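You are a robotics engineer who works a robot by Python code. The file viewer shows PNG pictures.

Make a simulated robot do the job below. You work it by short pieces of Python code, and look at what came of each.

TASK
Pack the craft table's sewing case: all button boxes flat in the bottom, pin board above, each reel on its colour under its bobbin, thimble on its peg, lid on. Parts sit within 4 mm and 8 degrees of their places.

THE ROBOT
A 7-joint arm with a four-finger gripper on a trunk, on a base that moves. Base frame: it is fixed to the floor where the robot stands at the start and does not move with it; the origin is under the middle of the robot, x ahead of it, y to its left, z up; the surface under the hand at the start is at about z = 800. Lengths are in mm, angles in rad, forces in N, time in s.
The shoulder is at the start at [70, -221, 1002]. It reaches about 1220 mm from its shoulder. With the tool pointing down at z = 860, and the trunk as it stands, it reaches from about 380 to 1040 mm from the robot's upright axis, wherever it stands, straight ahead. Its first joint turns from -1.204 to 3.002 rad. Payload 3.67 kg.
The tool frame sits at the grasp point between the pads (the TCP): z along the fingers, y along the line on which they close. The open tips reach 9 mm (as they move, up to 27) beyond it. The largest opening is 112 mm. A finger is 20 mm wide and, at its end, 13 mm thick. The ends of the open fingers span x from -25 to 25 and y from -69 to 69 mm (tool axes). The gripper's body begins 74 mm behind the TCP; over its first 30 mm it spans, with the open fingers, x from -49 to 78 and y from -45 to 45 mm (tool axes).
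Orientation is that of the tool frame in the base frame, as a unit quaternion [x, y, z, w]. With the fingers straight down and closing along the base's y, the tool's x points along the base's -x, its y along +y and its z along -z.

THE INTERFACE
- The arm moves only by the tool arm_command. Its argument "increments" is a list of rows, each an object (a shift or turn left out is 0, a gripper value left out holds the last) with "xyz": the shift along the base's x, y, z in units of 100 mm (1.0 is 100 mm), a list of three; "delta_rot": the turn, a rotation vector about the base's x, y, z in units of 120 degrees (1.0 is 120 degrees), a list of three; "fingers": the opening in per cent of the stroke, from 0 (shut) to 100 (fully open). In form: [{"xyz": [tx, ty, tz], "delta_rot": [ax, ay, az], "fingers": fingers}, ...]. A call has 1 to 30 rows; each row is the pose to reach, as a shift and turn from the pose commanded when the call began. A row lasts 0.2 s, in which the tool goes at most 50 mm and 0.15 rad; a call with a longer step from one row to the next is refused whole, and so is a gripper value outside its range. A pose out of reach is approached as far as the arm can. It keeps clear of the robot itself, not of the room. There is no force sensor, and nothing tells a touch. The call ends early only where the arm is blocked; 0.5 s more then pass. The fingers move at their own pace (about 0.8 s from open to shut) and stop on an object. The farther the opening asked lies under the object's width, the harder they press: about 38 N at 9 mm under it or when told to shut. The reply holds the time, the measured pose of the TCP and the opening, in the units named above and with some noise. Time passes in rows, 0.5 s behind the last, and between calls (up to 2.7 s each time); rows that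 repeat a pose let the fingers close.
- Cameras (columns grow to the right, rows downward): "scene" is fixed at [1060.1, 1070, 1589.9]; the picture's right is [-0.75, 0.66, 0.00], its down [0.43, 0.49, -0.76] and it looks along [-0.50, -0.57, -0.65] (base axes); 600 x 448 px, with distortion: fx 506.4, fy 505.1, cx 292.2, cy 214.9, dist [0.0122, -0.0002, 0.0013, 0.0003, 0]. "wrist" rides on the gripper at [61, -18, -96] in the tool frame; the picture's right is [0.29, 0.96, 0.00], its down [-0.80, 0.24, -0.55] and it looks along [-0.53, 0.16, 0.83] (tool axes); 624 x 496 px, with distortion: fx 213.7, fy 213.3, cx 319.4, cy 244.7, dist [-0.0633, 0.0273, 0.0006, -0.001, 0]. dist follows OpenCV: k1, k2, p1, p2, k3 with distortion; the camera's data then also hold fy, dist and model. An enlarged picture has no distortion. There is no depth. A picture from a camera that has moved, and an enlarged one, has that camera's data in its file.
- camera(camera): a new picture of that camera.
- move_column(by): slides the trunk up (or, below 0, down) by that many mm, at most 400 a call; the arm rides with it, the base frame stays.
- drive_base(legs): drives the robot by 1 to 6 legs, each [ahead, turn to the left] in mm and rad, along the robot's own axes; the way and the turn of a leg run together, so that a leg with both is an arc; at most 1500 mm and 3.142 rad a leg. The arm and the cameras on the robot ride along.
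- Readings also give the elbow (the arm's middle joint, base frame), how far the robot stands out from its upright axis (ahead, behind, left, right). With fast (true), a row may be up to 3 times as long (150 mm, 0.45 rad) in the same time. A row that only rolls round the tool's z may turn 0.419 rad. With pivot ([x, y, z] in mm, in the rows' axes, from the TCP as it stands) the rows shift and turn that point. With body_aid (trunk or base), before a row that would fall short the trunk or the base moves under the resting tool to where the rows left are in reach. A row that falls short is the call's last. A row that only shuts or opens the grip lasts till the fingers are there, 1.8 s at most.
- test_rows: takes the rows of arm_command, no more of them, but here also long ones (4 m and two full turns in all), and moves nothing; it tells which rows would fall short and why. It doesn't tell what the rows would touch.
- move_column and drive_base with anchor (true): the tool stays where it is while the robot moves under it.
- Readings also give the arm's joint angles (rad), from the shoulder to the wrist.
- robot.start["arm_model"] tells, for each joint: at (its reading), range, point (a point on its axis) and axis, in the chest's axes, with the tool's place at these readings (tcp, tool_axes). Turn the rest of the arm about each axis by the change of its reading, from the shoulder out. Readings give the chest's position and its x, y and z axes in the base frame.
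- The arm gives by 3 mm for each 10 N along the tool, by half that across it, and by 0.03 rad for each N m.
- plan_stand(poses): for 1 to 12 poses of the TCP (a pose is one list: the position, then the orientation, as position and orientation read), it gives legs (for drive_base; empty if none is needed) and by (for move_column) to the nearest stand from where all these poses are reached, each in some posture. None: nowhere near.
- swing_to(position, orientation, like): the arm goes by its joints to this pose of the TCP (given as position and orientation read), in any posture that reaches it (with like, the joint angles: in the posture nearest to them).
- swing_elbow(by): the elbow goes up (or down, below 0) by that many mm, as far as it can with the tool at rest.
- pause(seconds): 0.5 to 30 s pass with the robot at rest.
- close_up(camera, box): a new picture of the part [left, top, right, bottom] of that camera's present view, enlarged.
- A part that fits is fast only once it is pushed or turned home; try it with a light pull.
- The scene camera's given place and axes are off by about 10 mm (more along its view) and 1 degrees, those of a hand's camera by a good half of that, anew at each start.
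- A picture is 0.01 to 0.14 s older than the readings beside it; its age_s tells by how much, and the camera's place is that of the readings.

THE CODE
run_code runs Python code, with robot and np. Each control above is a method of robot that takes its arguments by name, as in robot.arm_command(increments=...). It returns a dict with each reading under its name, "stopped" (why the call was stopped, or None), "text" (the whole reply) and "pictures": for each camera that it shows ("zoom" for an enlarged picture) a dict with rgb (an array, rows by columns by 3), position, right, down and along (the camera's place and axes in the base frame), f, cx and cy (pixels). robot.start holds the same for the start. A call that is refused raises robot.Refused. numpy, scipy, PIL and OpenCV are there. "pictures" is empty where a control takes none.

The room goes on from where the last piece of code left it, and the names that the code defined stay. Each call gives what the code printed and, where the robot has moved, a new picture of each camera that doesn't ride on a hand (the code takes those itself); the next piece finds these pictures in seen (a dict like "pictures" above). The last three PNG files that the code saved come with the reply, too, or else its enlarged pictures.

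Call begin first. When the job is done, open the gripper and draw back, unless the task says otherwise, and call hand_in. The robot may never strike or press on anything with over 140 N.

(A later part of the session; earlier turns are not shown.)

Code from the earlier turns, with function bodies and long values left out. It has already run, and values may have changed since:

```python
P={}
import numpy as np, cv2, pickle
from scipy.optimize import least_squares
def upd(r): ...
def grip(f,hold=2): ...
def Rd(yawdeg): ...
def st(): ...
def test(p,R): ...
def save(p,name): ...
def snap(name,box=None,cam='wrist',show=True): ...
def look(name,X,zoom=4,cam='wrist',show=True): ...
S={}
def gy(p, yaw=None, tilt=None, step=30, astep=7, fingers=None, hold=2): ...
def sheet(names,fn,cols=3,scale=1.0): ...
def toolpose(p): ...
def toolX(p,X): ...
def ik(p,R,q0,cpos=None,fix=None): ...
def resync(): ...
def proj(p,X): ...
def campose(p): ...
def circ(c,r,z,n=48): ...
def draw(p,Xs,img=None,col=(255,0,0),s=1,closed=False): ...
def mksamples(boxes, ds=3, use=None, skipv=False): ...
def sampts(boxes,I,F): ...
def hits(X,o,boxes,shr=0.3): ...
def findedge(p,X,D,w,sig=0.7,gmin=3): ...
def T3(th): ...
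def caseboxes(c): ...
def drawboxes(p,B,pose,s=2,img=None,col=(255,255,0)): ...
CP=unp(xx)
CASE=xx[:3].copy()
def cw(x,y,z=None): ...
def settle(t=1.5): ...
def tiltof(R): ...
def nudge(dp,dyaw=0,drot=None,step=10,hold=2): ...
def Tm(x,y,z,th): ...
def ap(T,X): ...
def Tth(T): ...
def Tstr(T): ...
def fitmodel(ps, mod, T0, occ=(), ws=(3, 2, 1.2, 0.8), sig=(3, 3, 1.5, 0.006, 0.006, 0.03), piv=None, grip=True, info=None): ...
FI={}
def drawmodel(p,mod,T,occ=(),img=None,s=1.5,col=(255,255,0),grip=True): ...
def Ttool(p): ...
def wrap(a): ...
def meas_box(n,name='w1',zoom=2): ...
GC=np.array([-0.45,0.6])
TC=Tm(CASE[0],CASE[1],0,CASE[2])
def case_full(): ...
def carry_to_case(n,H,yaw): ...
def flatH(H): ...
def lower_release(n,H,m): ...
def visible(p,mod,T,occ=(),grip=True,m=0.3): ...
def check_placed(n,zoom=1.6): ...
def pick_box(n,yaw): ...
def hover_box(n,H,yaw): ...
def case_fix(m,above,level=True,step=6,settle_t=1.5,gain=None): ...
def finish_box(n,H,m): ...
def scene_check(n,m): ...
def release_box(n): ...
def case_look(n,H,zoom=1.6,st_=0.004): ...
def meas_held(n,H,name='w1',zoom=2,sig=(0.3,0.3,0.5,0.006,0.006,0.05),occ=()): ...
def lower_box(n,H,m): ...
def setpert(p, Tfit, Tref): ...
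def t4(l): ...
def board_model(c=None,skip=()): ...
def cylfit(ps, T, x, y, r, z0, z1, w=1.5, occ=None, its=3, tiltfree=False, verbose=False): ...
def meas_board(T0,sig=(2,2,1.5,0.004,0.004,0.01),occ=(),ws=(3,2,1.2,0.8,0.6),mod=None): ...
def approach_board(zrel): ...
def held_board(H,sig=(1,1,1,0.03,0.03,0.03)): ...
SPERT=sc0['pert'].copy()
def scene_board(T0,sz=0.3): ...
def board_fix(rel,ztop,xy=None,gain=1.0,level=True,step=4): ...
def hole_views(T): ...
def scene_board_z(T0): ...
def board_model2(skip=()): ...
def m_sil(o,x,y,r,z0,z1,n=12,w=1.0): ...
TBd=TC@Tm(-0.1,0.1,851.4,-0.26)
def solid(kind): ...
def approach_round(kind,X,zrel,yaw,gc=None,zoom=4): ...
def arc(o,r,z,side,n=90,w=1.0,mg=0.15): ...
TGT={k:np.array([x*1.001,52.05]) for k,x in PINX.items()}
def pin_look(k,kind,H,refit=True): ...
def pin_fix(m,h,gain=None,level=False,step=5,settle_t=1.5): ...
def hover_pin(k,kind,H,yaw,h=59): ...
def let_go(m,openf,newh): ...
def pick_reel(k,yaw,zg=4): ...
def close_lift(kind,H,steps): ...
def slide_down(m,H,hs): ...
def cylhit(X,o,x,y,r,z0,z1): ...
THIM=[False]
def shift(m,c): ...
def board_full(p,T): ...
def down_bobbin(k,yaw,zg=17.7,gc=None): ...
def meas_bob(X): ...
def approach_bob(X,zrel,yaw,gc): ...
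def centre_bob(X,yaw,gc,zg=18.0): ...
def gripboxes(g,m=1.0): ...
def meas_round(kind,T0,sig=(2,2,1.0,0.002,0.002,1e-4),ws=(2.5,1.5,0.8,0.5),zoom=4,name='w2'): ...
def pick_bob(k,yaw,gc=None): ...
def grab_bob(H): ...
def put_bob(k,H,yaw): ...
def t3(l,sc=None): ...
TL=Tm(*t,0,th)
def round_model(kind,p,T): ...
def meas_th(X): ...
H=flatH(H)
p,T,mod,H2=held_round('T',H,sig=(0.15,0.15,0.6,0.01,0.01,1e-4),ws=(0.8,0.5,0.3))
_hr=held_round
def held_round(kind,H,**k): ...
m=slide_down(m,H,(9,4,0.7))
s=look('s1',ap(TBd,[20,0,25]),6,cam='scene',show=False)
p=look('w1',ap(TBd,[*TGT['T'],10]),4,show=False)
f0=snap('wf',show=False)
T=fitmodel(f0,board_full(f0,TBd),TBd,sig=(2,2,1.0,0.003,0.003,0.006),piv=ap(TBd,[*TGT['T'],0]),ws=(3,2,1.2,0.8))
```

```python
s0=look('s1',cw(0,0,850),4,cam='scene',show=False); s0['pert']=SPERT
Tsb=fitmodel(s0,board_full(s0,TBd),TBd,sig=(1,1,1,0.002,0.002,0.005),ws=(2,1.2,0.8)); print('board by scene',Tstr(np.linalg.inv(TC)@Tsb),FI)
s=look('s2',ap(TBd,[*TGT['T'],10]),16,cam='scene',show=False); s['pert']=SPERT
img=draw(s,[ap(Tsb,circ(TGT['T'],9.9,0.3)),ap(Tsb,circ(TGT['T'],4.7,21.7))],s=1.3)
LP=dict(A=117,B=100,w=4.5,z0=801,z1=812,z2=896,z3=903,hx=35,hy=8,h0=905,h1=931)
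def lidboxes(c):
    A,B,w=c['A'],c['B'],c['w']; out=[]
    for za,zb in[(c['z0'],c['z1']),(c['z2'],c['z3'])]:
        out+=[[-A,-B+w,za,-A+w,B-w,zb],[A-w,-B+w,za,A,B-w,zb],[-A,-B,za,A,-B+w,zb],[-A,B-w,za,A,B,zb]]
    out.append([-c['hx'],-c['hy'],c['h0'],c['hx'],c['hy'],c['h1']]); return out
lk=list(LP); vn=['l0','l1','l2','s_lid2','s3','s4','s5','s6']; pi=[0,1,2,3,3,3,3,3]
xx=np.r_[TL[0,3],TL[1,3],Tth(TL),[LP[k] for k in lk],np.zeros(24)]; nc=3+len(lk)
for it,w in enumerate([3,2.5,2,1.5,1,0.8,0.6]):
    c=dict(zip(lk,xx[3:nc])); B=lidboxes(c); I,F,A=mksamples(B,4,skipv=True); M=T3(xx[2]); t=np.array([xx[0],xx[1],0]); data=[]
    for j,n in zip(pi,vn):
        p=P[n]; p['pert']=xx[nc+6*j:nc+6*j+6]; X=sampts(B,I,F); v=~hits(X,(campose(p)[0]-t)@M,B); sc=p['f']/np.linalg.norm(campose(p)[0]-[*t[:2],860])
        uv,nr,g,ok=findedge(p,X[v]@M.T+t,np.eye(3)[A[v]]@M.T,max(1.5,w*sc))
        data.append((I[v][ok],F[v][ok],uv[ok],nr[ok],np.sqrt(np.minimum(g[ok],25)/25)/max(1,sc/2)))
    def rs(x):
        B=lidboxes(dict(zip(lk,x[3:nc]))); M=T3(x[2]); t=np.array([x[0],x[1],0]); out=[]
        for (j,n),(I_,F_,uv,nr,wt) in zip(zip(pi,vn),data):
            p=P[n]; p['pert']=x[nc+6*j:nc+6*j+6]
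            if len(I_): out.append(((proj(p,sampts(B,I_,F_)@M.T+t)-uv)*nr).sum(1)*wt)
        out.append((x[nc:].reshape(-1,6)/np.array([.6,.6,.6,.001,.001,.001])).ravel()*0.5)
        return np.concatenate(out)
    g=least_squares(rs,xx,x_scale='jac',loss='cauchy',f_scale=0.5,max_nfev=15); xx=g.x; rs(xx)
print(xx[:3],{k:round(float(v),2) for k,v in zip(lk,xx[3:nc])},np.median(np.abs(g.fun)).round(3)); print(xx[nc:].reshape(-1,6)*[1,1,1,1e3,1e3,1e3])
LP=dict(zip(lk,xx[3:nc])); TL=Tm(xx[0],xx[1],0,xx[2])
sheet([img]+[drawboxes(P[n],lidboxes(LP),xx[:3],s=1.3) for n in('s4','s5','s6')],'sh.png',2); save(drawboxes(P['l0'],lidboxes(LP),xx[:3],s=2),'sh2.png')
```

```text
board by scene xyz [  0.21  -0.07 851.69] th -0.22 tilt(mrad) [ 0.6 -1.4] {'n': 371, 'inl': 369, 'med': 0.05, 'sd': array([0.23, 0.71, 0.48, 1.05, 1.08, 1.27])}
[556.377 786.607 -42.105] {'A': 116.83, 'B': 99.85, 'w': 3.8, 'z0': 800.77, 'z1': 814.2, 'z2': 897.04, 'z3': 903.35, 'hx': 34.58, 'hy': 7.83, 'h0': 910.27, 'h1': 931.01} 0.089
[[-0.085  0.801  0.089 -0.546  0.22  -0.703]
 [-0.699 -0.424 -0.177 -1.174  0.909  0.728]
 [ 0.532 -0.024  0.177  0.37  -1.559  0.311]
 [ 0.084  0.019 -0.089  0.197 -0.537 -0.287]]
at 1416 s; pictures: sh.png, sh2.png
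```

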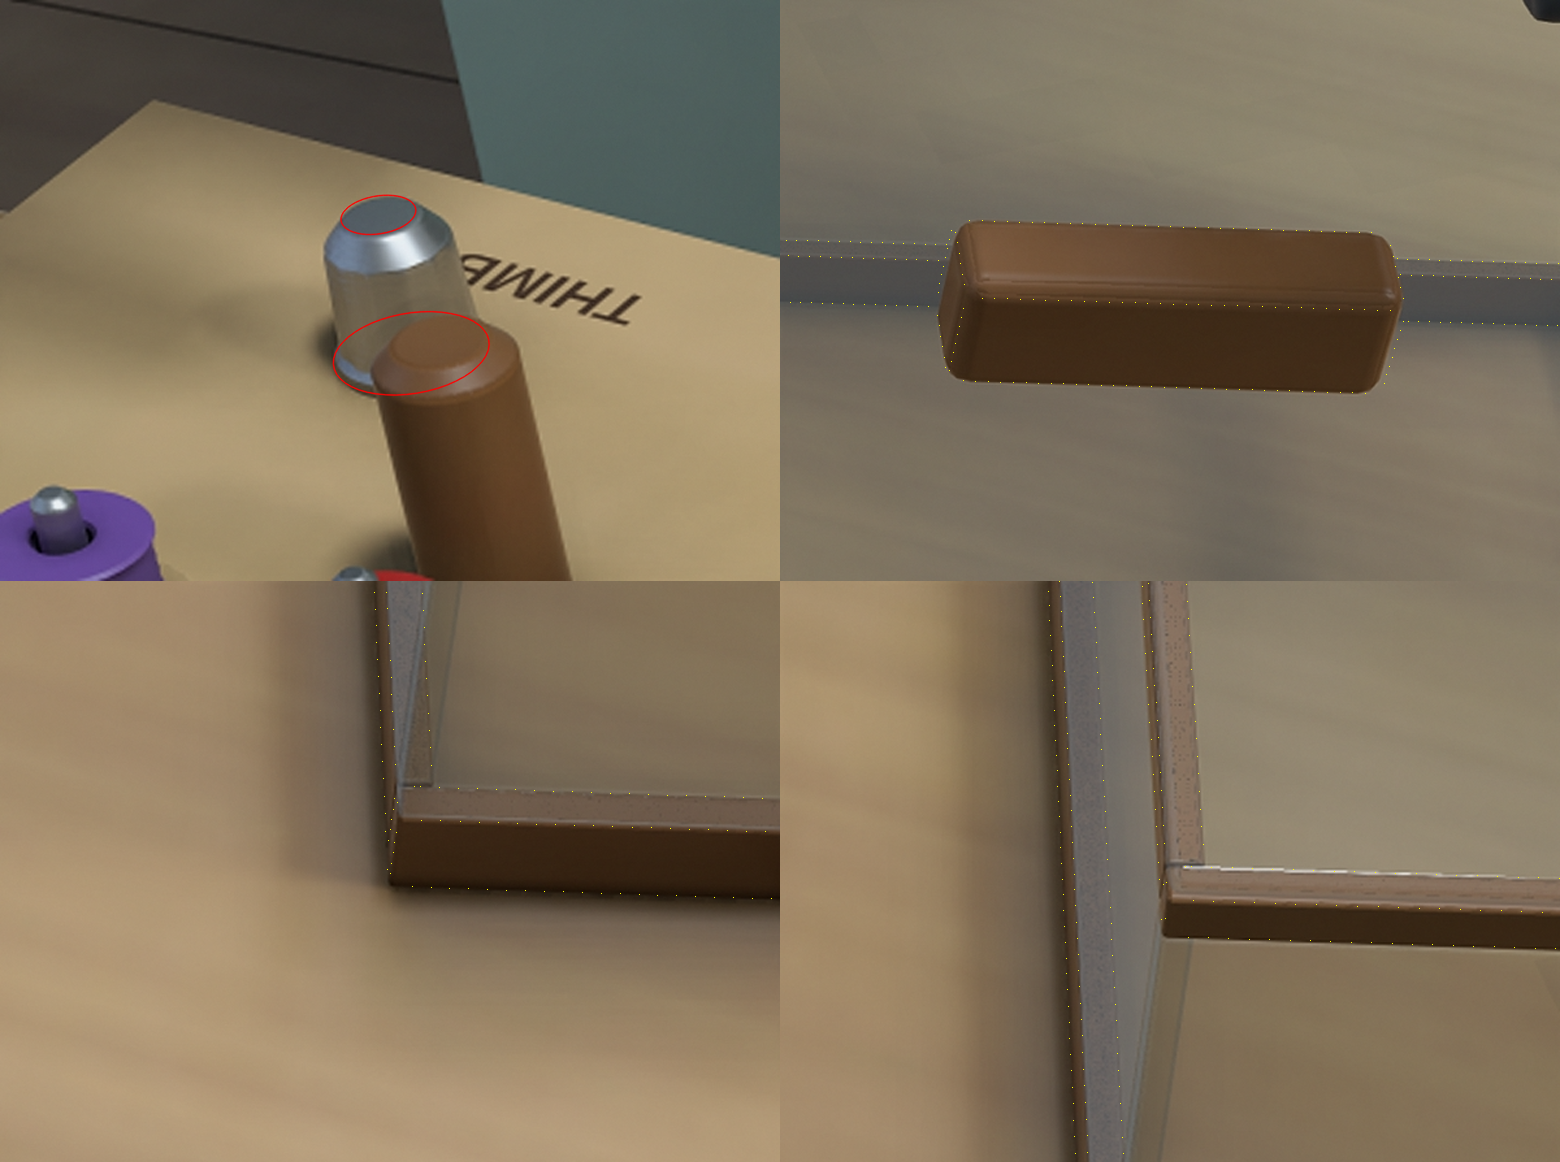

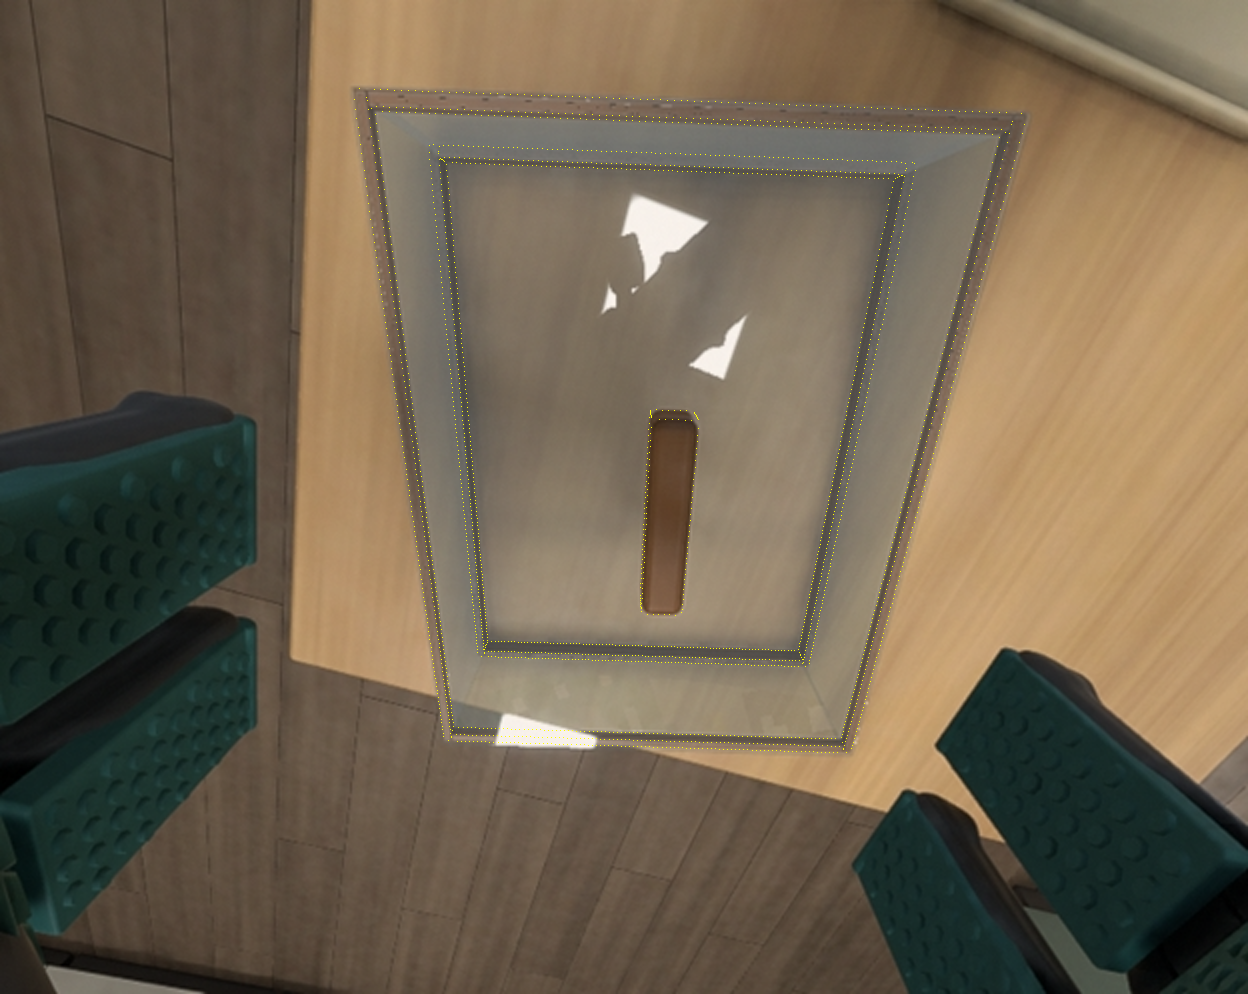

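```python
st()
gy([*S['cp'][:2],1020],117.76,fingers=34)
r=upd(robot.move_column(by=70,anchor=True)); resync(); st(); print(S['r']['chest position'])
q=S['q'].copy(); cp=S['r']['chest position']
for pos,yw in[([702,2,1085],117.76),([702,2,944],117.76),([630,400,1085],128),([556,787,1085],137.9),([556,787,937],137.9)]:
    q,e=ik(np.array(pos,float),Rd(yw),q,cp); print(pos,q.round(2),round(e,4),'|',test(pos,Rd(yw)))
```

```text
p [672.  -57.2 977.6] cmd [672.9 -57.4 978.6] yaw 117.74 z [-0.001  0.005 -1.   ] gap 25.9 q [ 2.435  1.805  0.955  2.026 -1.628 -1.855 -1.255] elb [326.9, -361.5, 1064.4]
p [ 672.1  -57.7 1019.8] cmd [ 673.6  -57.  1018.6] yaw 117.74 z [ 0.003  0.001 -1.   ] gap 37.4 q [ 2.452  1.829  0.885  2.033 -1.676 -1.815 -1.262] elb [320.2, -364.0, 1128.0]
[-67.9, 256.3, 1223.0]
[702, 2, 1085] [ 2.46  1.63  0.89  1.98 -1.53 -1.78 -1.16] 0.0 | every row is in reach
[702, 2, 944] [ 2.22  1.65  0.84  1.99 -1.65 -1.51 -1.17] 0.0 | every row is in reach
[630, 400, 1085] [ 2.24  0.82  0.88  1.98 -1.22 -1.27 -0.76] 0.0 | every row is in reach
[556, 787, 1085] [ 1.98  0.12  1.12  1.35 -1.07 -1.3  -0.81] 0.0 | every row is in reach
[556, 787, 937] [ 1.88  0.07  0.97  1.36 -1.1  -1.1  -0.8 ] 0.0 | every row is in reach
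at 1420 s; pictures: scene
```

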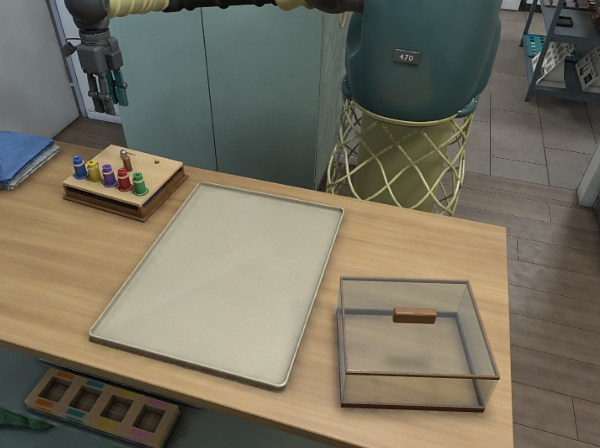

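```python
def lid_model():
    B=lidboxes(LP); I,F,A=mksamples(B,3,skipv=True); X=sampts(B,I,F); W=np.where(I==8,0.4,1.0)
    return dict(m=(X,np.eye(3)[A],W),B=B)
ML=lid_model(); HL=np.array([0,0,907.])
def meas_lid(T0,sig=(2,2,1.5,0.003,0.003,0.01),ws=(2.5,1.5,1,0.7,0.5),occ=()):
    f0=snap('wf',show=False); p=look('w1',toolX(f0,[10,0,70]),1.4,show=False)
    T=fitmodel([p,f0],ML,T0,sig=sig,ws=ws,piv=ap(T0,HL),occ=occ); return p,T
def approach_lid(zrel):
    p,T=meas_lid(TL); t,R=toolpose(p); Rw=Rd(Tth(T)+180); want=ap(T,HL)-Rw.apply([*GC,zrel]); dp=want-t; dr=(Rw*R.inv()).as_rotvec()
    print(' handle in tool',ap(np.linalg.inv(Ttool(p))@T,HL).round(2),FI['inl'],FI['n'],FI['med'],'dp',dp.round(2),(dr*1000).round(1)); assert np.abs(dp[:2]).max()<5; nudge(dp,drot=dr,step=8); settle(1.5)
gy([*S['cp'][:2],1040]); gy([556.4,786.6,1040],137.9); gy([556.4,786.6,990],137.9,step=15); settle(2)
approach_lid(62); approach_lid(31)
p,T=meas_lid(TL); H=np.linalg.inv(Ttool(p))@T; print(ap(H,HL),Tstr(H),FI)
s=look('s1',ap(TL,HL),6,cam='scene',show=False)
sheet([drawmodel(P['wf'],ML,T),cv2.resize(s['rgb'],None,fx=1.5,fy=1.5)],'sh.png',2)
```

```text
handle in tool [-0.6   0.12 83.47] 1768 1774 0.09 dp [  0.14   0.02 -21.47] [ 5.2 -0.9 -2. ]
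 handle in tool [ 0.13  0.5  61.64] 1600 1609 0.09 dp [  0.48   0.2  -30.64] [-8.4 -0.3 -2.1]
[-0.399  0.631 31.485] xyz [ -2.99  -5.41 938.46] th -0.39 tilt(mrad) [2.9 6.7] {'n': 1381, 'inl': 1381, 'med': 0.11, 'sd': array([0.07, 0.08, 0.04, 0.68, 0.56, 0.5 ])}
at 1438 s; pictures: scene, sh.png
```

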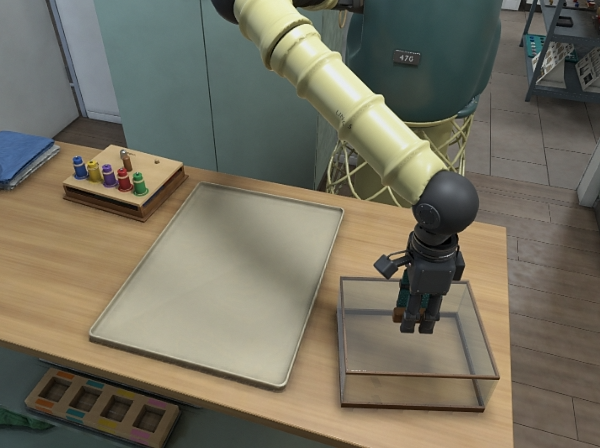

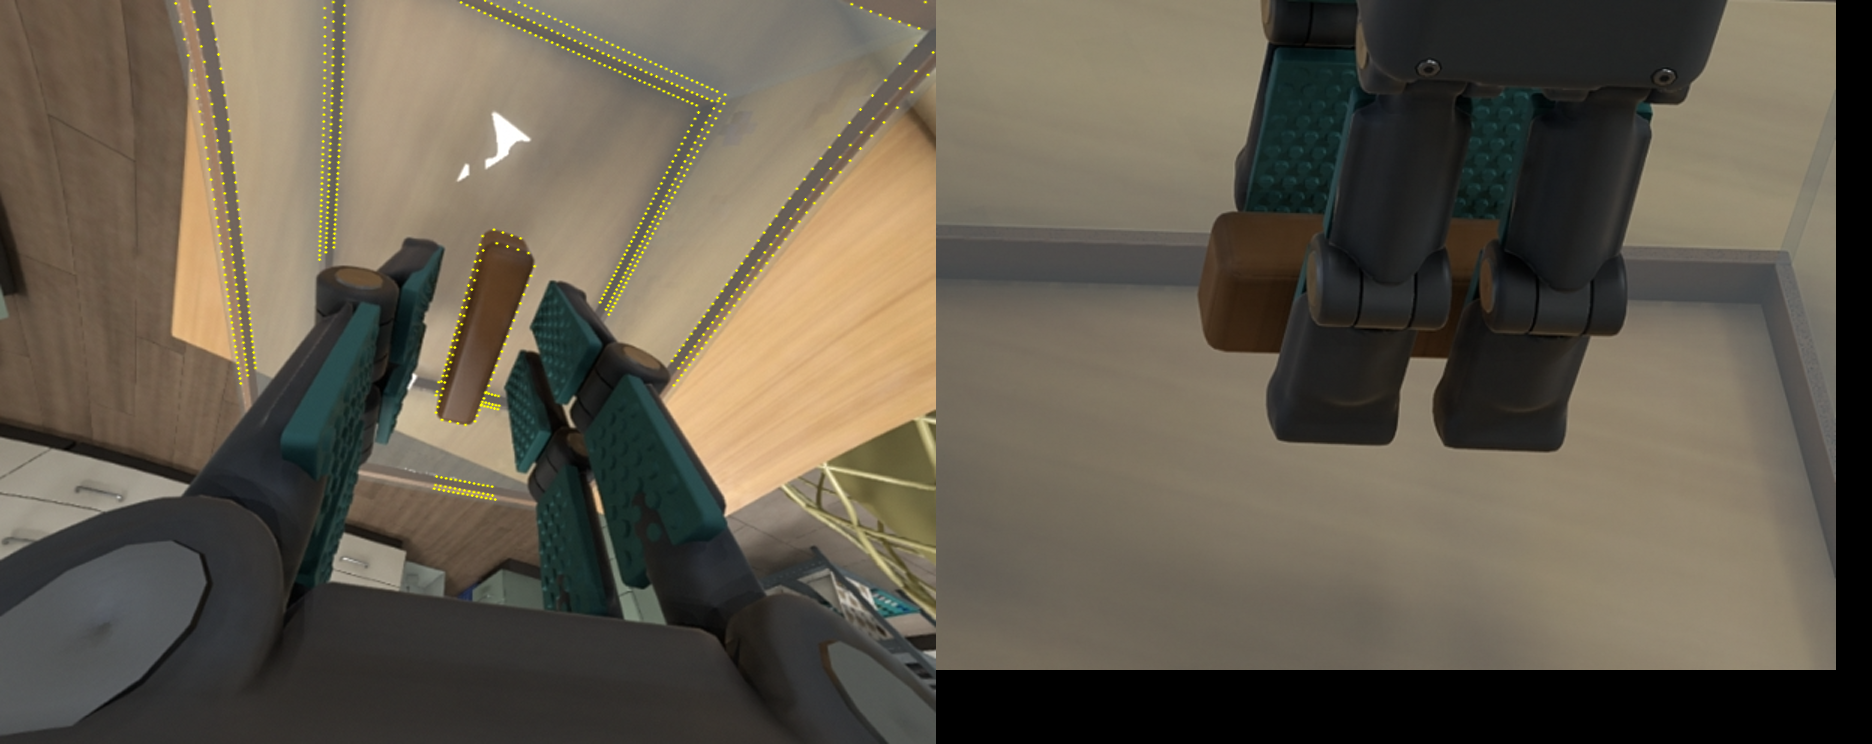

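```python
for f in(20,12,6,0): grip(f,3); print(S['gap'],end=' ')
settle(0.5); p,T=meas_lid(TL); H=np.linalg.inv(Ttool(p))@T; print(ap(H,HL),H[:2,2]*1000,Tth(H))
nudge([0,0,25],step=4); settle(1.5)
def held_lid(H,sig=(1,1,1,0.02,0.02,0.02),ws=(1.5,1,0.7,0.5)):
    p,T=meas_lid(Ttool(snap('tmp',show=False))@H,sig=sig,ws=ws); H2=np.linalg.inv(Ttool(p))@T
    print(' lid in tool',ap(H2,HL).round(2),(H2[:2,2]*1000).round(1),'%.2f'%Tth(H2),FI['inl'],FI['n'],FI['med'],'gap',S['gap']); return p,T,H2
p,T,H=held_lid(H); print(T[:2,2]*1000)
s=look('s1',ap(TL,[0,0,880]),3,cam='scene',show=False)
sheet([drawmodel(P['wf'],ML,T),cv2.resize(s['rgb'],None,fx=1.5,fy=1.5)],'sh.png',2,0.8)
```

```text
22.8 16.1 16.1 16.1 [-0.677  0.51  31.003] [2.707 7.428] -0.0038815436843175435
 lid in tool [-0.68  0.53 31.  ] [2.8 7.6] 0.01 1443 1445 0.09 gap 16.1
[-0.306 -0.659]
at 1446 s; pictures: scene, sh.png
```

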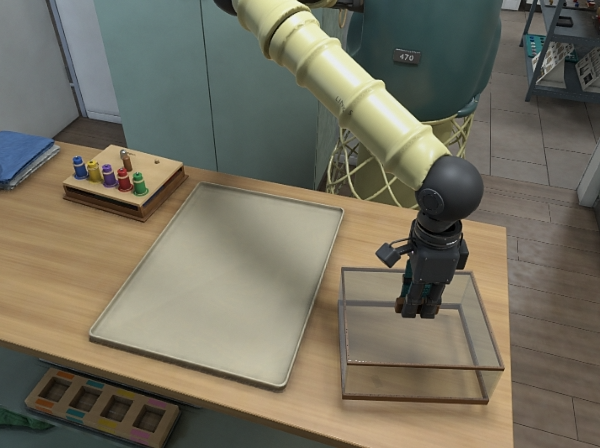

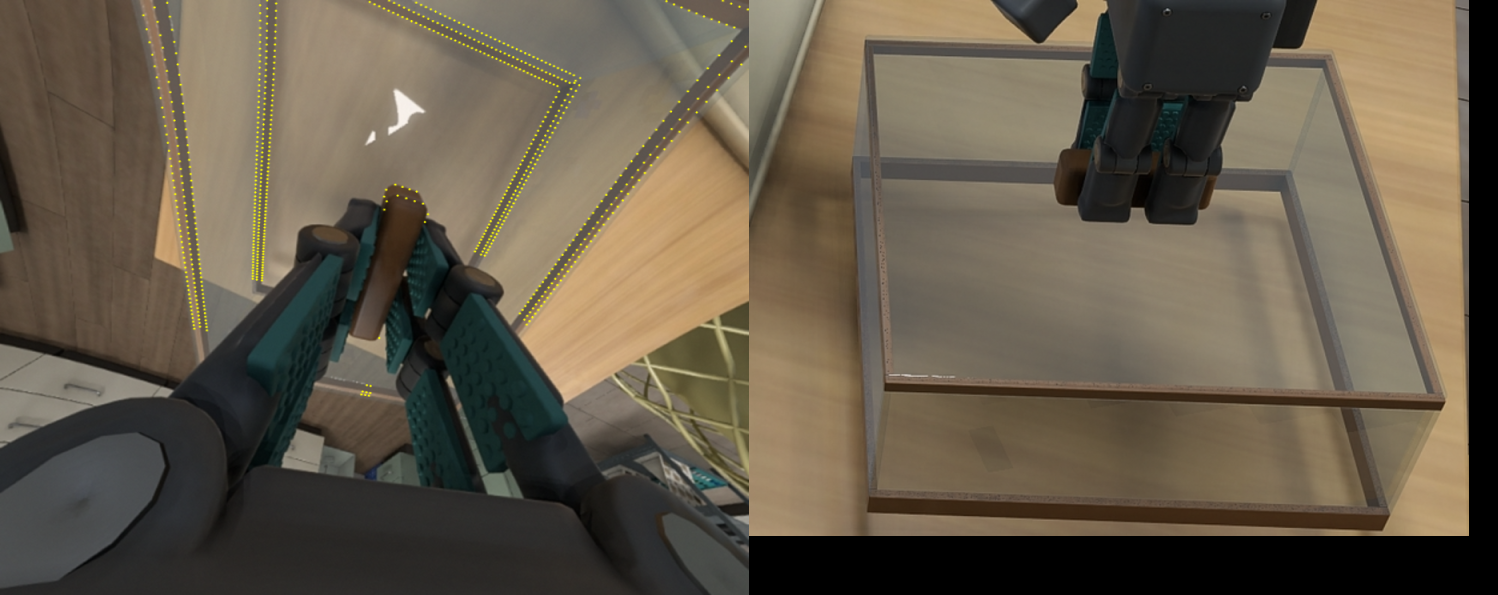

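```python
tl=tiltof(S['cR'])
gy([*S['cp'][:2],1080],tilt=tl,step=15); gy([*CASE[:2],1080],117.76,tilt=tl,step=18); gy([*CASE[:2],1056],117.76,tilt=tl,step=8); settle(2.5)
BREL=Tm(0.1,0.0,851.5,-0.24); TBd=TC@BREL
def lid_look(H):
    p,Tl,H2=held_lid(H,sig=(0.2,0.2,0.3,0.003,0.003,0.003),ws=(0.8,0.6,0.4)); f0=P['wf']
    mod=board_full(p,TBd); occ=[(ML['B'],Tl,2.0)]
    Tb=fitmodel([p,f0],mod,TBd,occ=occ,sig=(2,2,1.0,0.003,0.003,0.006),piv=cw(0,0,850),ws=(3,2,1.2,0.8,0.6)); Tc=Tb@np.linalg.inv(BREL)
    rel=np.linalg.inv(Tc)@Tl; bot=ap(rel,[0,0,LP['z0']])
    print(' lid bottom',bot.round(2),'th %.2f'%wrap(Tth(rel)),'tilt',(rel[:2,2]*1000).round(1),'| board',FI['inl'],FI['n'],FI['med'],'off',(Tb[:3,3]-TBd[:3,3]).round(2))
    img=drawmodel(p,ML,Tl,img=drawmodel(p,mod,Tb,occ=occ),col=(0,255,255))
    return dict(p=p,Tl=Tl,Tc=Tc,rel=rel,bot=bot,img=img,H=H2)
def lid_fix(m,zb,gain=0.7,level=True,step=6):
    M=m['Tc'][:3,:3]; e=m['bot']; dp=M@np.array([-e[0]*gain,-e[1]*gain,zb-e[2]]); dr=np.cross(m['Tl'][:3,2],M[:,2]); dr*=0.6 if(level and np.linalg.norm(dr)>0.004) else 0
    th=wrap(Tth(m['rel'])); dr[2]=-np.radians(th)*0.6*(abs(th)>0.12)
    dp-=np.cross(dr,ap(m['Tl'],[0,0,LP['z0']])-toolpose(m['p'])[0]); nudge(dp,drot=dr,step=step); settle(1.8)
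def lid_scene(m):
    s=look('s1',cw(0,0,860),3.6,cam='scene',show=False); s['pert']=SPERT; return s
m=lid_look(H); s=lid_scene(m)
sheet([m['img'],drawmodel(s,ML,TC@m['rel'])],'sh.png',2); st()
```

```text
lid in tool [-0.66  0.54 31.  ] [2.5 7.9] 0.04 1253 1279 0.11 gap 16.1
 lid bottom [ -0.03  -2.08 920.71] th -0.18 tilt [ 0.2 -3.7] | board 607 632 0.09 off [ 0.23  1.47 -1.34]
p [ 701.5    2.1 1056.5] cmd [ 702.6    2.3 1056. ] yaw 117.74 z [-0.007 -0.    -1.   ] gap 16.1 q [ 2.487  1.646  0.813  1.995 -1.562 -1.745 -1.15 ] elb [376.9, -343.1, 1201.0]
at 1464 s; pictures: scene, sh.png
```

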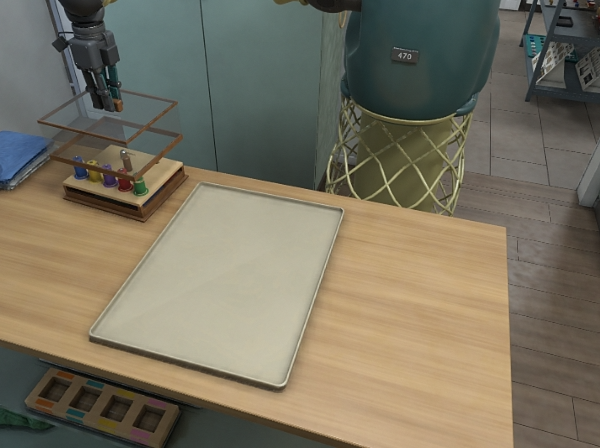

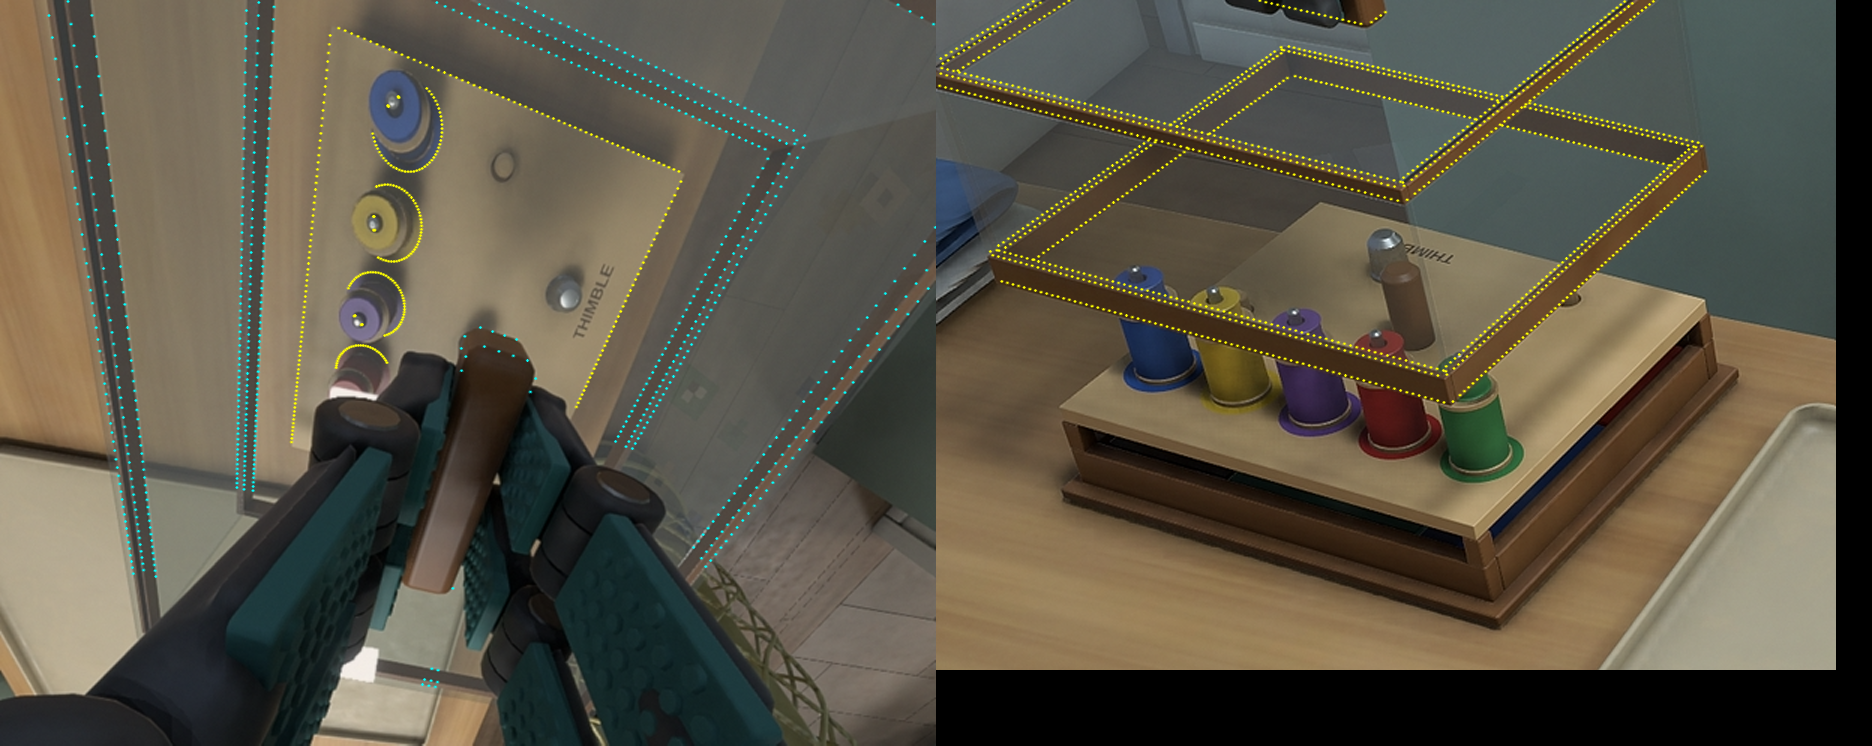

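```python
lid_fix(m,885,gain=0.85); m=lid_look(H); lid_fix(m,857,gain=0.8); m=lid_look(H)
for i in range(4):
    if np.linalg.norm(m['bot'][:2])<0.55 and abs(wrap(Tth(m['rel'])))<0.2: break
    lid_fix(m,856,gain=0.6); m=lid_look(H)
s=lid_scene(m); gb=[(gripboxes(S['gap']),Ttool(P['wf']),2.5)]
Ts=fitmodel(s,ML,TC@m['rel'],occ=gb,sig=(2,2,0.1,0.002,0.002,0.01),piv=cw(0,0,857),ws=(2,1.2,0.8)); r_=np.linalg.inv(TC)@Ts; print('scene',ap(r_,[0,0,LP['z0']]),Tth(r_),FI)
sheet([m['img'],drawmodel(s,ML,TC@m['rel'])],'sh.png',2)
```

```text
lid in tool [-0.67  0.52 30.98] [2.4 7.8] 0.05 1329 1340 0.11 gap 16.1
 lid bottom [  0.6    0.23 884.74] th -0.15 tilt [-0.3 -4.3] | board 575 601 0.09 off [ 1.07  0.25 -0.63]
 lid in tool [-0.66  0.66 30.93] [2.6 8.7] 0.04 1167 1218 0.14 gap 16.1
 lid bottom [ -0.22   0.48 856.86] th -0.14 tilt [ 0.6 -3.7] | board 554 564 0.06 off [ 0.76  1.26 -1.03]
scene [ -1.151   1.283 856.865] -0.07408882804080275 {'n': 1471, 'inl': 1395, 'med': 0.14, 'sd': array([0.08, 0.15, 0.09, 0.34, 0.36, 0.62])}
at 1471 s; pictures: scene, sh.png
```

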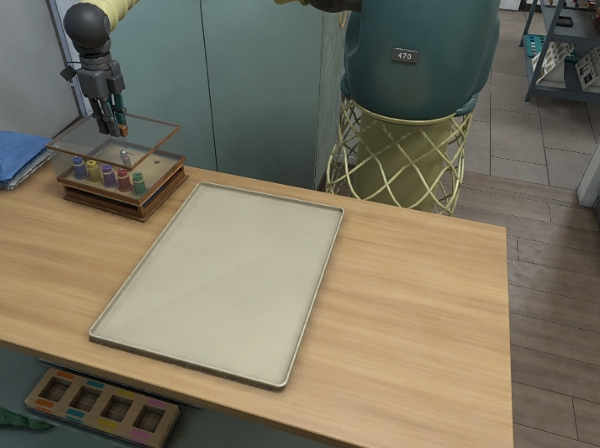

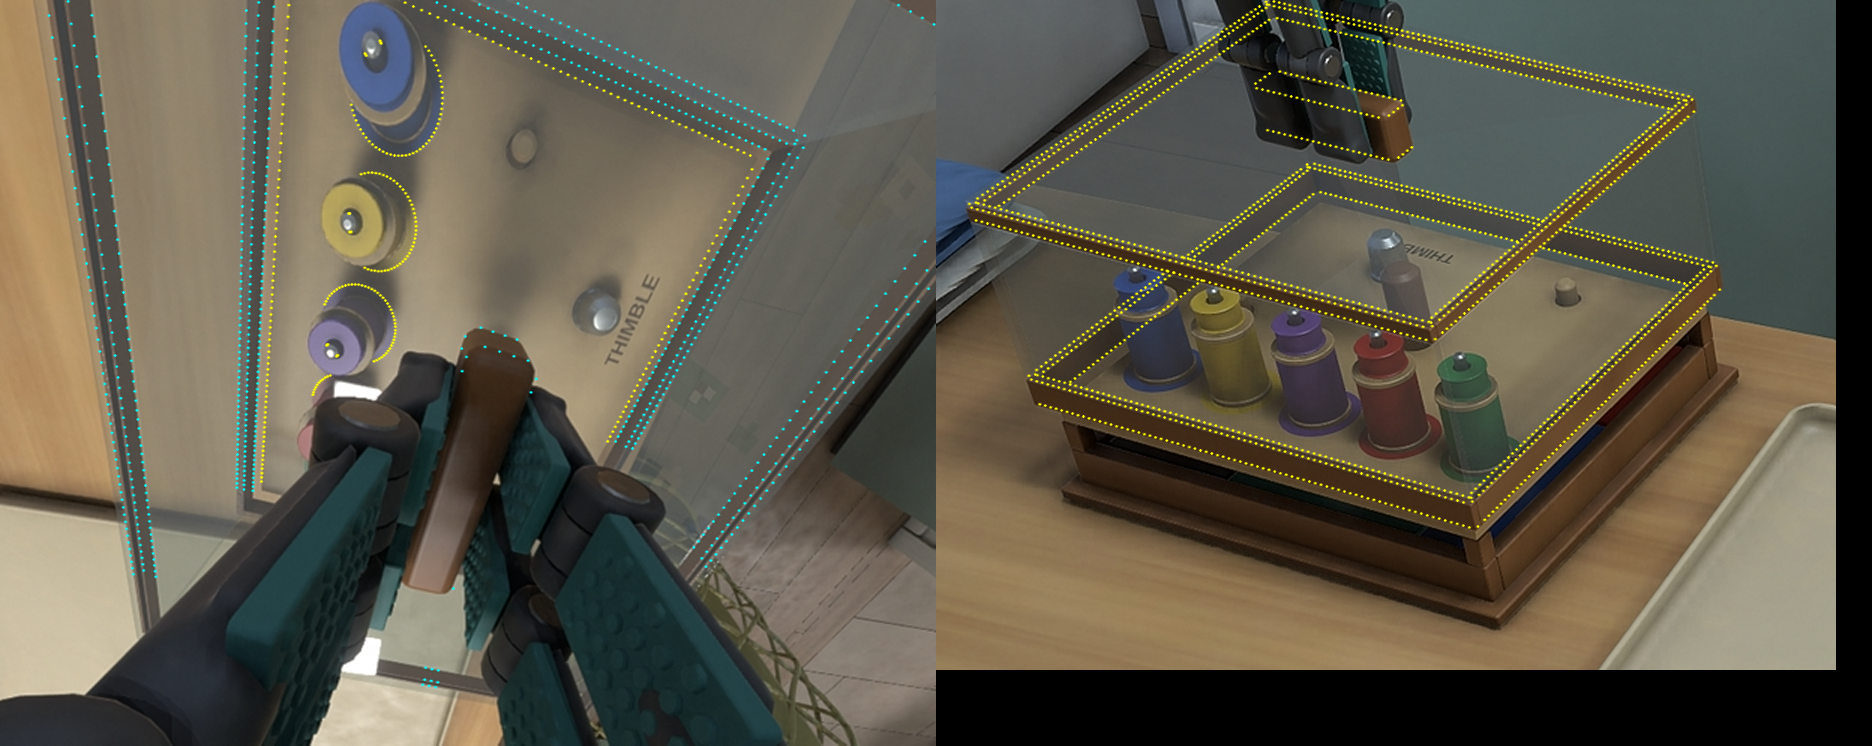

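```python
def lid_scene_z(m):
    s=lid_scene(m); gb=[(gripboxes(S['gap']),Ttool(P['wf']),2.5),(caseboxes(CP)+[[-111,-94,844,111,94,852]],TC,1.5)]
    Ts=fitmodel(s,ML,TC@m['rel'],occ=gb,sig=(0.3,0.3,2,0.004,0.004,0.01),piv=cw(0,0,m['bot'][2]),ws=(2,1.2,0.8)); r_=np.linalg.inv(TC)@Ts
    print('  scene',ap(r_,[0,0,LP['z0']]).round(2),'%.2f'%Tth(r_),(r_[:2,2]*1000).round(1),FI['inl'],FI['n']); return s,Ts,gb
for zb in(848,839,826,815,810.5):
    lid_fix(m,zb,gain=0.55,step=3,level=(zb>830)); m=lid_look(H); s,Ts,gb=lid_scene_z(m)
    assert abs(m['bot'][2]-zb)<1.7 and np.abs(ap(m['H'],HL)-ap(H,HL)).max()<0.6 and np.abs(m['bot'][:2]).max()<1.7
sheet([m['img'],drawmodel(s,ML,Ts,occ=gb)],'sh.png',2)
```

```text
lid in tool [-0.68  0.54 30.98] [2.6 7.9] 0.04 1347 1371 0.12 gap 16.1
 lid bottom [  0.4    0.31 845.6 ] th 0.02 tilt [0.5 1.2] | board 465 465 0.18 off [1.24 2.53 1.27]
  scene [ -0.49   0.81 847.13] -0.09 [ 0.3 -0.4] 1347 1360
Traceback (most recent call last):
  File "code112", line 8, in <module>
    assert abs(m['bot'][2]-zb)<1.7 and np.abs(ap(m['H'],HL)-ap(H,HL)).max()<0.6 and np.abs(m['bot'][:2]).max()<1.7
           ^^^^^^^^^^^^^^^^^^^^^^^^^^^^^^^^^^^^^^^^^^^^^^^^^^^^^^^^^^^^^^^^^^^^^^^^^^^^^^^^^^^^^^^^^^^^^^^^^^^^^^^
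AssertionError
at 1474 s; pictures: scene, 2475_zoom.png, 2477_zoom.png
```

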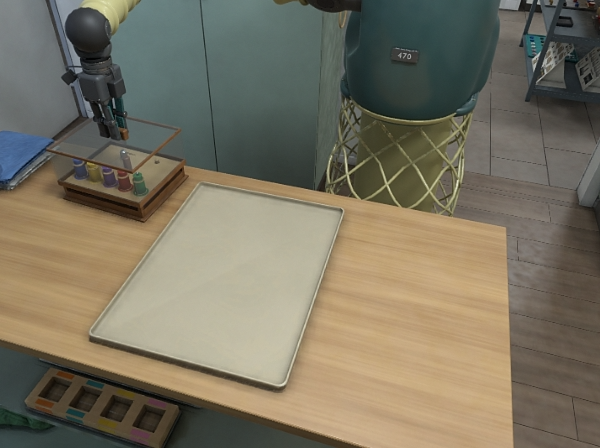

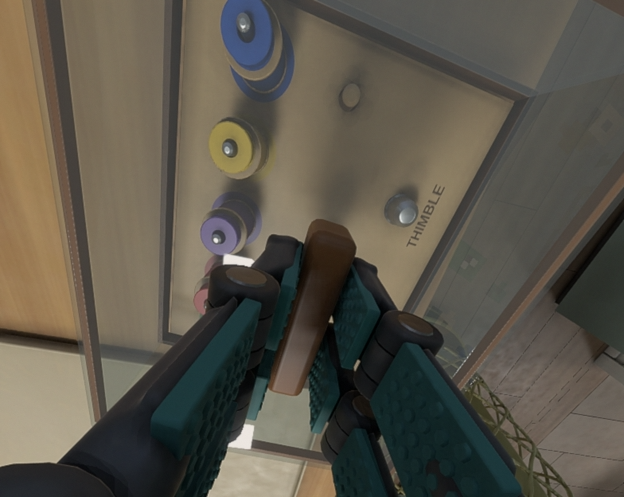

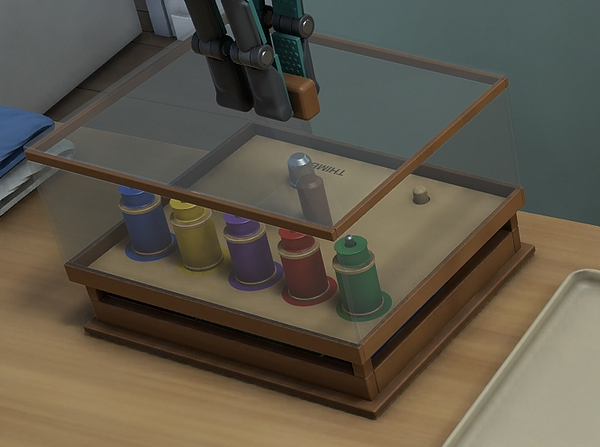

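```python
def lid_look(H):
    f0=snap('wf',show=False); p=look('w1',toolX(f0,[10,0,110]),1.6,show=False); T0=Ttool(f0)@H
    X,D,W=ML['m']; kp=X[:,2]>890; top=dict(m=(X[kp],D[kp],W[kp]),B=ML['B'])
    Tl=fitmodel([p,f0],top,T0,sig=(0.3,0.3,0.5,0.005,0.005,0.005),ws=(1.0,0.6,0.4),piv=ap(T0,HL)); H2=np.linalg.inv(Ttool(p))@Tl
    mod=board_full(p,TBd); X,D,W=mod['m']; kp=(np.abs(X[:,0])<108)&(np.abs(X[:,1])<90); mod['m']=(X[kp],D[kp],W[kp]); occ=[(ML['B'],T0,2.0)]
    Tb=fitmodel([p,f0],mod,TBd,occ=occ,sig=(2,2,0.6,0.002,0.002,0.004),piv=cw(40,50,850),ws=(3,2,1.2,0.8,0.6)); Tc=Tb@np.linalg.inv(BREL)
    rel=np.linalg.inv(Tc)@T0; bot=ap(rel,[0,0,LP['z0']])
    print(' lid bottom',bot.round(2),'th %.2f'%wrap(Tth(rel)),'tilt',(rel[:2,2]*1000).round(1),'| board',FI['inl'],FI['n'],FI['med'],'| in tool',ap(H2,HL).round(2),(H2[:2,2]*1000).round(1),'tcp z %.2f'%toolpose(p)[0][2])
    img=drawmodel(p,top,Tl,img=drawmodel(p,mod,Tb,occ=occ),col=(0,255,255))
    return dict(p=p,Tl=T0,Tc=Tc,rel=rel,bot=bot,img=img,H=H2)
m=lid_look(H); s,Ts,gb=lid_scene_z(m)
for zb in(839,826,815,810.5):
    lid_fix(m,zb,gain=0.5,step=3,level=False); m=lid_look(H); s,Ts,gb=lid_scene_z(m)
    assert m['bot'][2]-zb<1.7 and np.abs(ap(m['H'],HL)-ap(H,HL)).max()<0.6 and np.abs(m['bot'][:2]).max()<1.7
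sheet([m['img'],drawmodel(s,ML,Ts,occ=gb)],'sh.png',2)
```

```text
lid bottom [  0.03   0.63 846.95] th -0.14 tilt [ 2.  -1.1] | board 254 256 0.11 | in tool [-0.72  0.46 30.97] [3.1 6.2] tcp z 984.08
  scene [ -0.74   1.07 847.35] -0.09 [ 0.5 -0.6] 1348 1360
 lid bottom [  0.22  -0.54 838.68] th 0.39 tilt [ 1.9 -3.2] | board 247 248 0.11 | in tool [-0.72  0.46 30.97] [3.2 6.1] tcp z 975.54
  scene [ -0.25  -0.39 839.49] 0.47 [ 1.  -0.1] 1110 1203
 lid bottom [ -0.49  -0.15 825.9 ] th -0.12 tilt [ 3.7 -1.1] | board 227 228 0.12 | in tool [-0.72  0.47 30.96] [3.3 6.1] tcp z 963.00
  scene [ -0.83  -0.06 826.17] -0.04 [1.9 0.4] 1077 1142
 lid bottom [ -0.06  -0.16 815.54] th -0.09 tilt [ 3.3 -0.7] | board 216 218 0.11 | in tool [-0.72  0.56 30.9 ] [2.7 6.4] tcp z 952.68
  scene [ -0.33   0.05 815.44] -0.03 [ 2.  -0.7] 961 1024
 lid bottom [ -0.79   0.38 810.57] th -0.10 tilt [3.  0.1] | board 215 217 0.13 | in tool [-0.71  0.47 30.96] [2.8 6.1] tcp z 947.57
  scene [ -0.78   0.27 810.56] 0.01 [ 1.3 -0.2] 983 1050
at 1486 s; pictures: scene, sh.png
```

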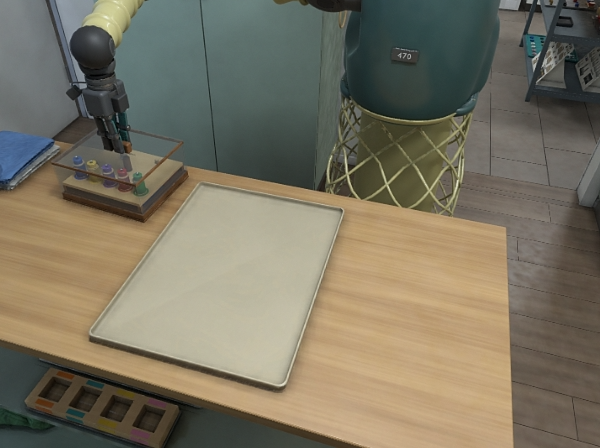

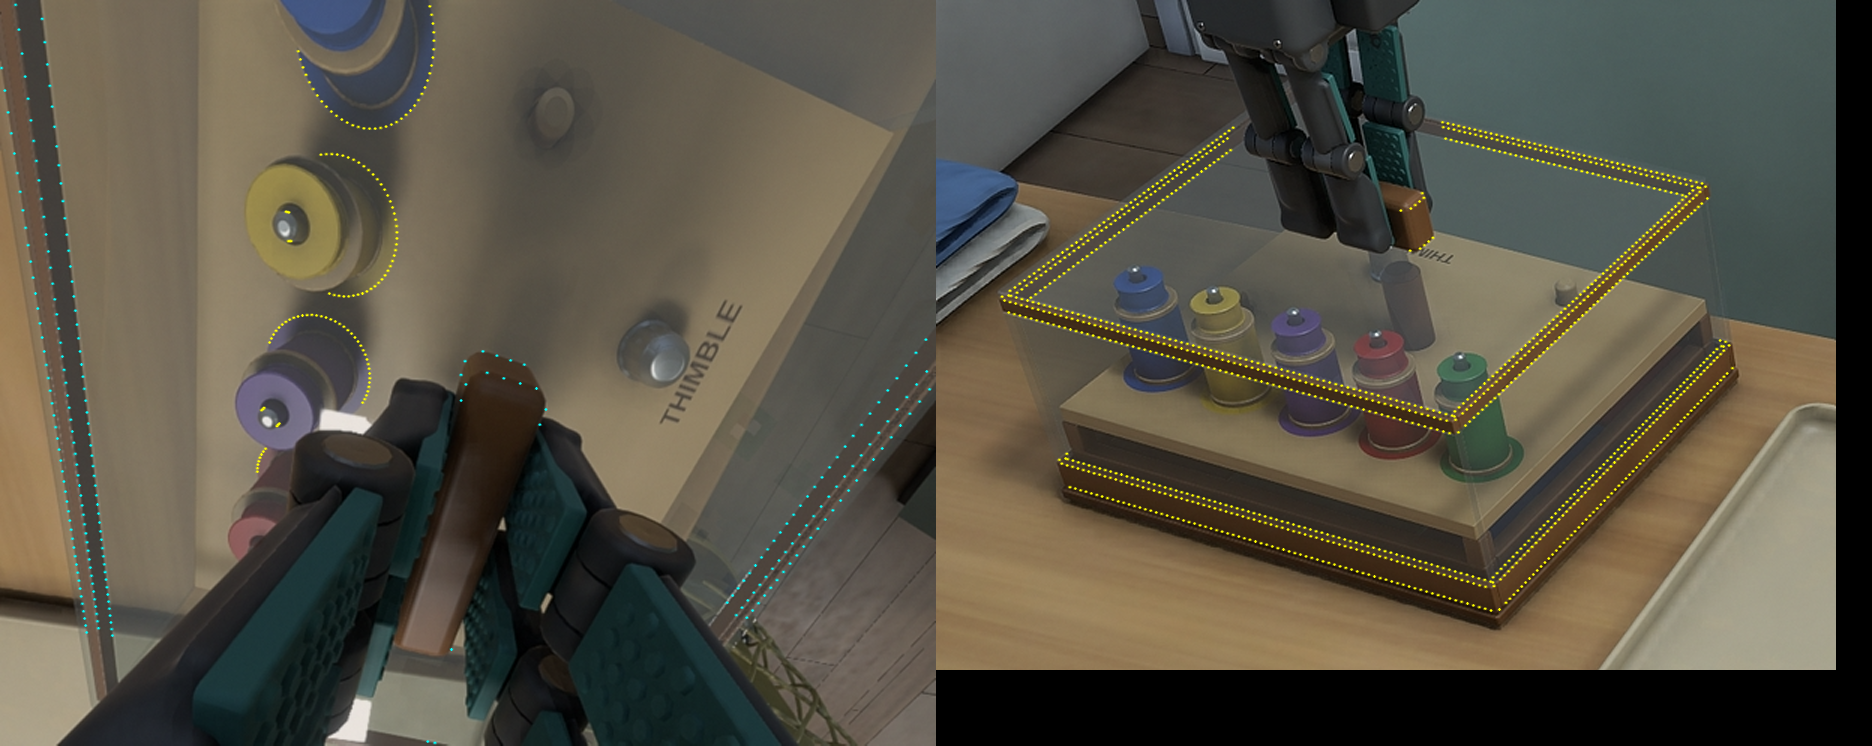

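```python
st()
m=lid_look(H)
r=lid_scene_z(m)
import inspect
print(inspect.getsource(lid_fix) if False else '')
```

```text
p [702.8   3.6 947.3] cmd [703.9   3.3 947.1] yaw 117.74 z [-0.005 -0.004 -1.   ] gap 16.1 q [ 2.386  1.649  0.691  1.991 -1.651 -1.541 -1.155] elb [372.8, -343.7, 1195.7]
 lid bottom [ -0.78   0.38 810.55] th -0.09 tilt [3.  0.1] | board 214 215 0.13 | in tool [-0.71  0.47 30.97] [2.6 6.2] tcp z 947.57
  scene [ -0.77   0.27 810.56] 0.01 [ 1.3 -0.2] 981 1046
at 1486 s; pictures: 2515_zoom.png, 2517_zoom.png
```

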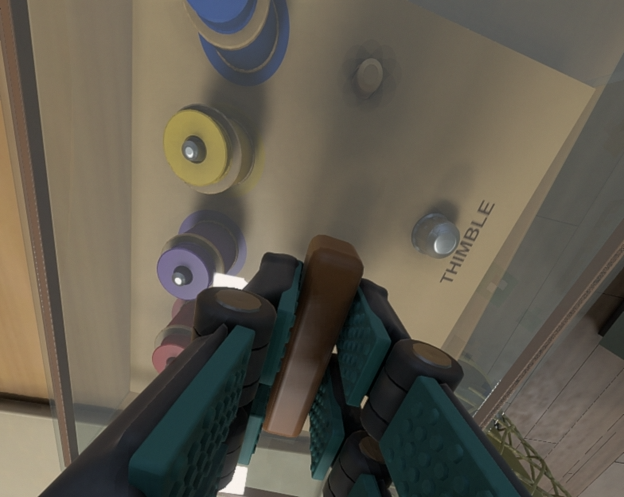

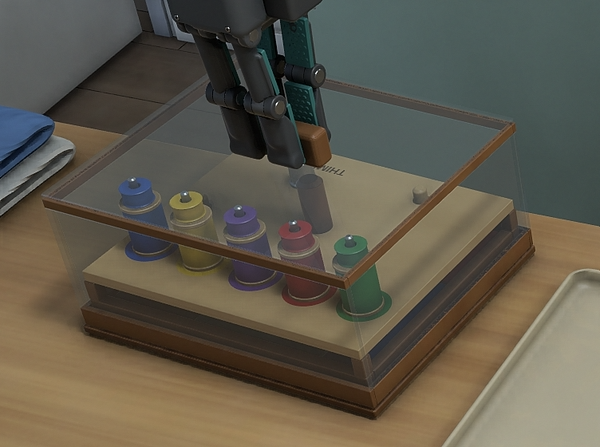

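```python
lid_fix(m,808.5,gain=0.7,step=2,level=False)
settle(0.6)
m=lid_look(H)
r=lid_scene_z(m)
st()
```

```text
lid bottom [  0.06  -0.14 809.65] th -0.07 tilt [ 0.9 -1.2] | board 216 220 0.11 | in tool [-0.71  0.48 30.96] [2.1 5.7] tcp z 947.10
  scene [ -0.12  -0.15 809.11] 0.02 [-1.5  0.5] 924 995
p [703.3   2.3 945.8] cmd [703.9   2.6 945.1] yaw 117.74 z [-0.005 -0.004 -1.   ] gap 16.1 q [ 2.382  1.655  0.689  1.983 -1.655 -1.536 -1.166] elb [369.0, -345.2, 1190.2]
at 1490 s; pictures: scene, 2523_zoom.png, 2525_zoom.png
```

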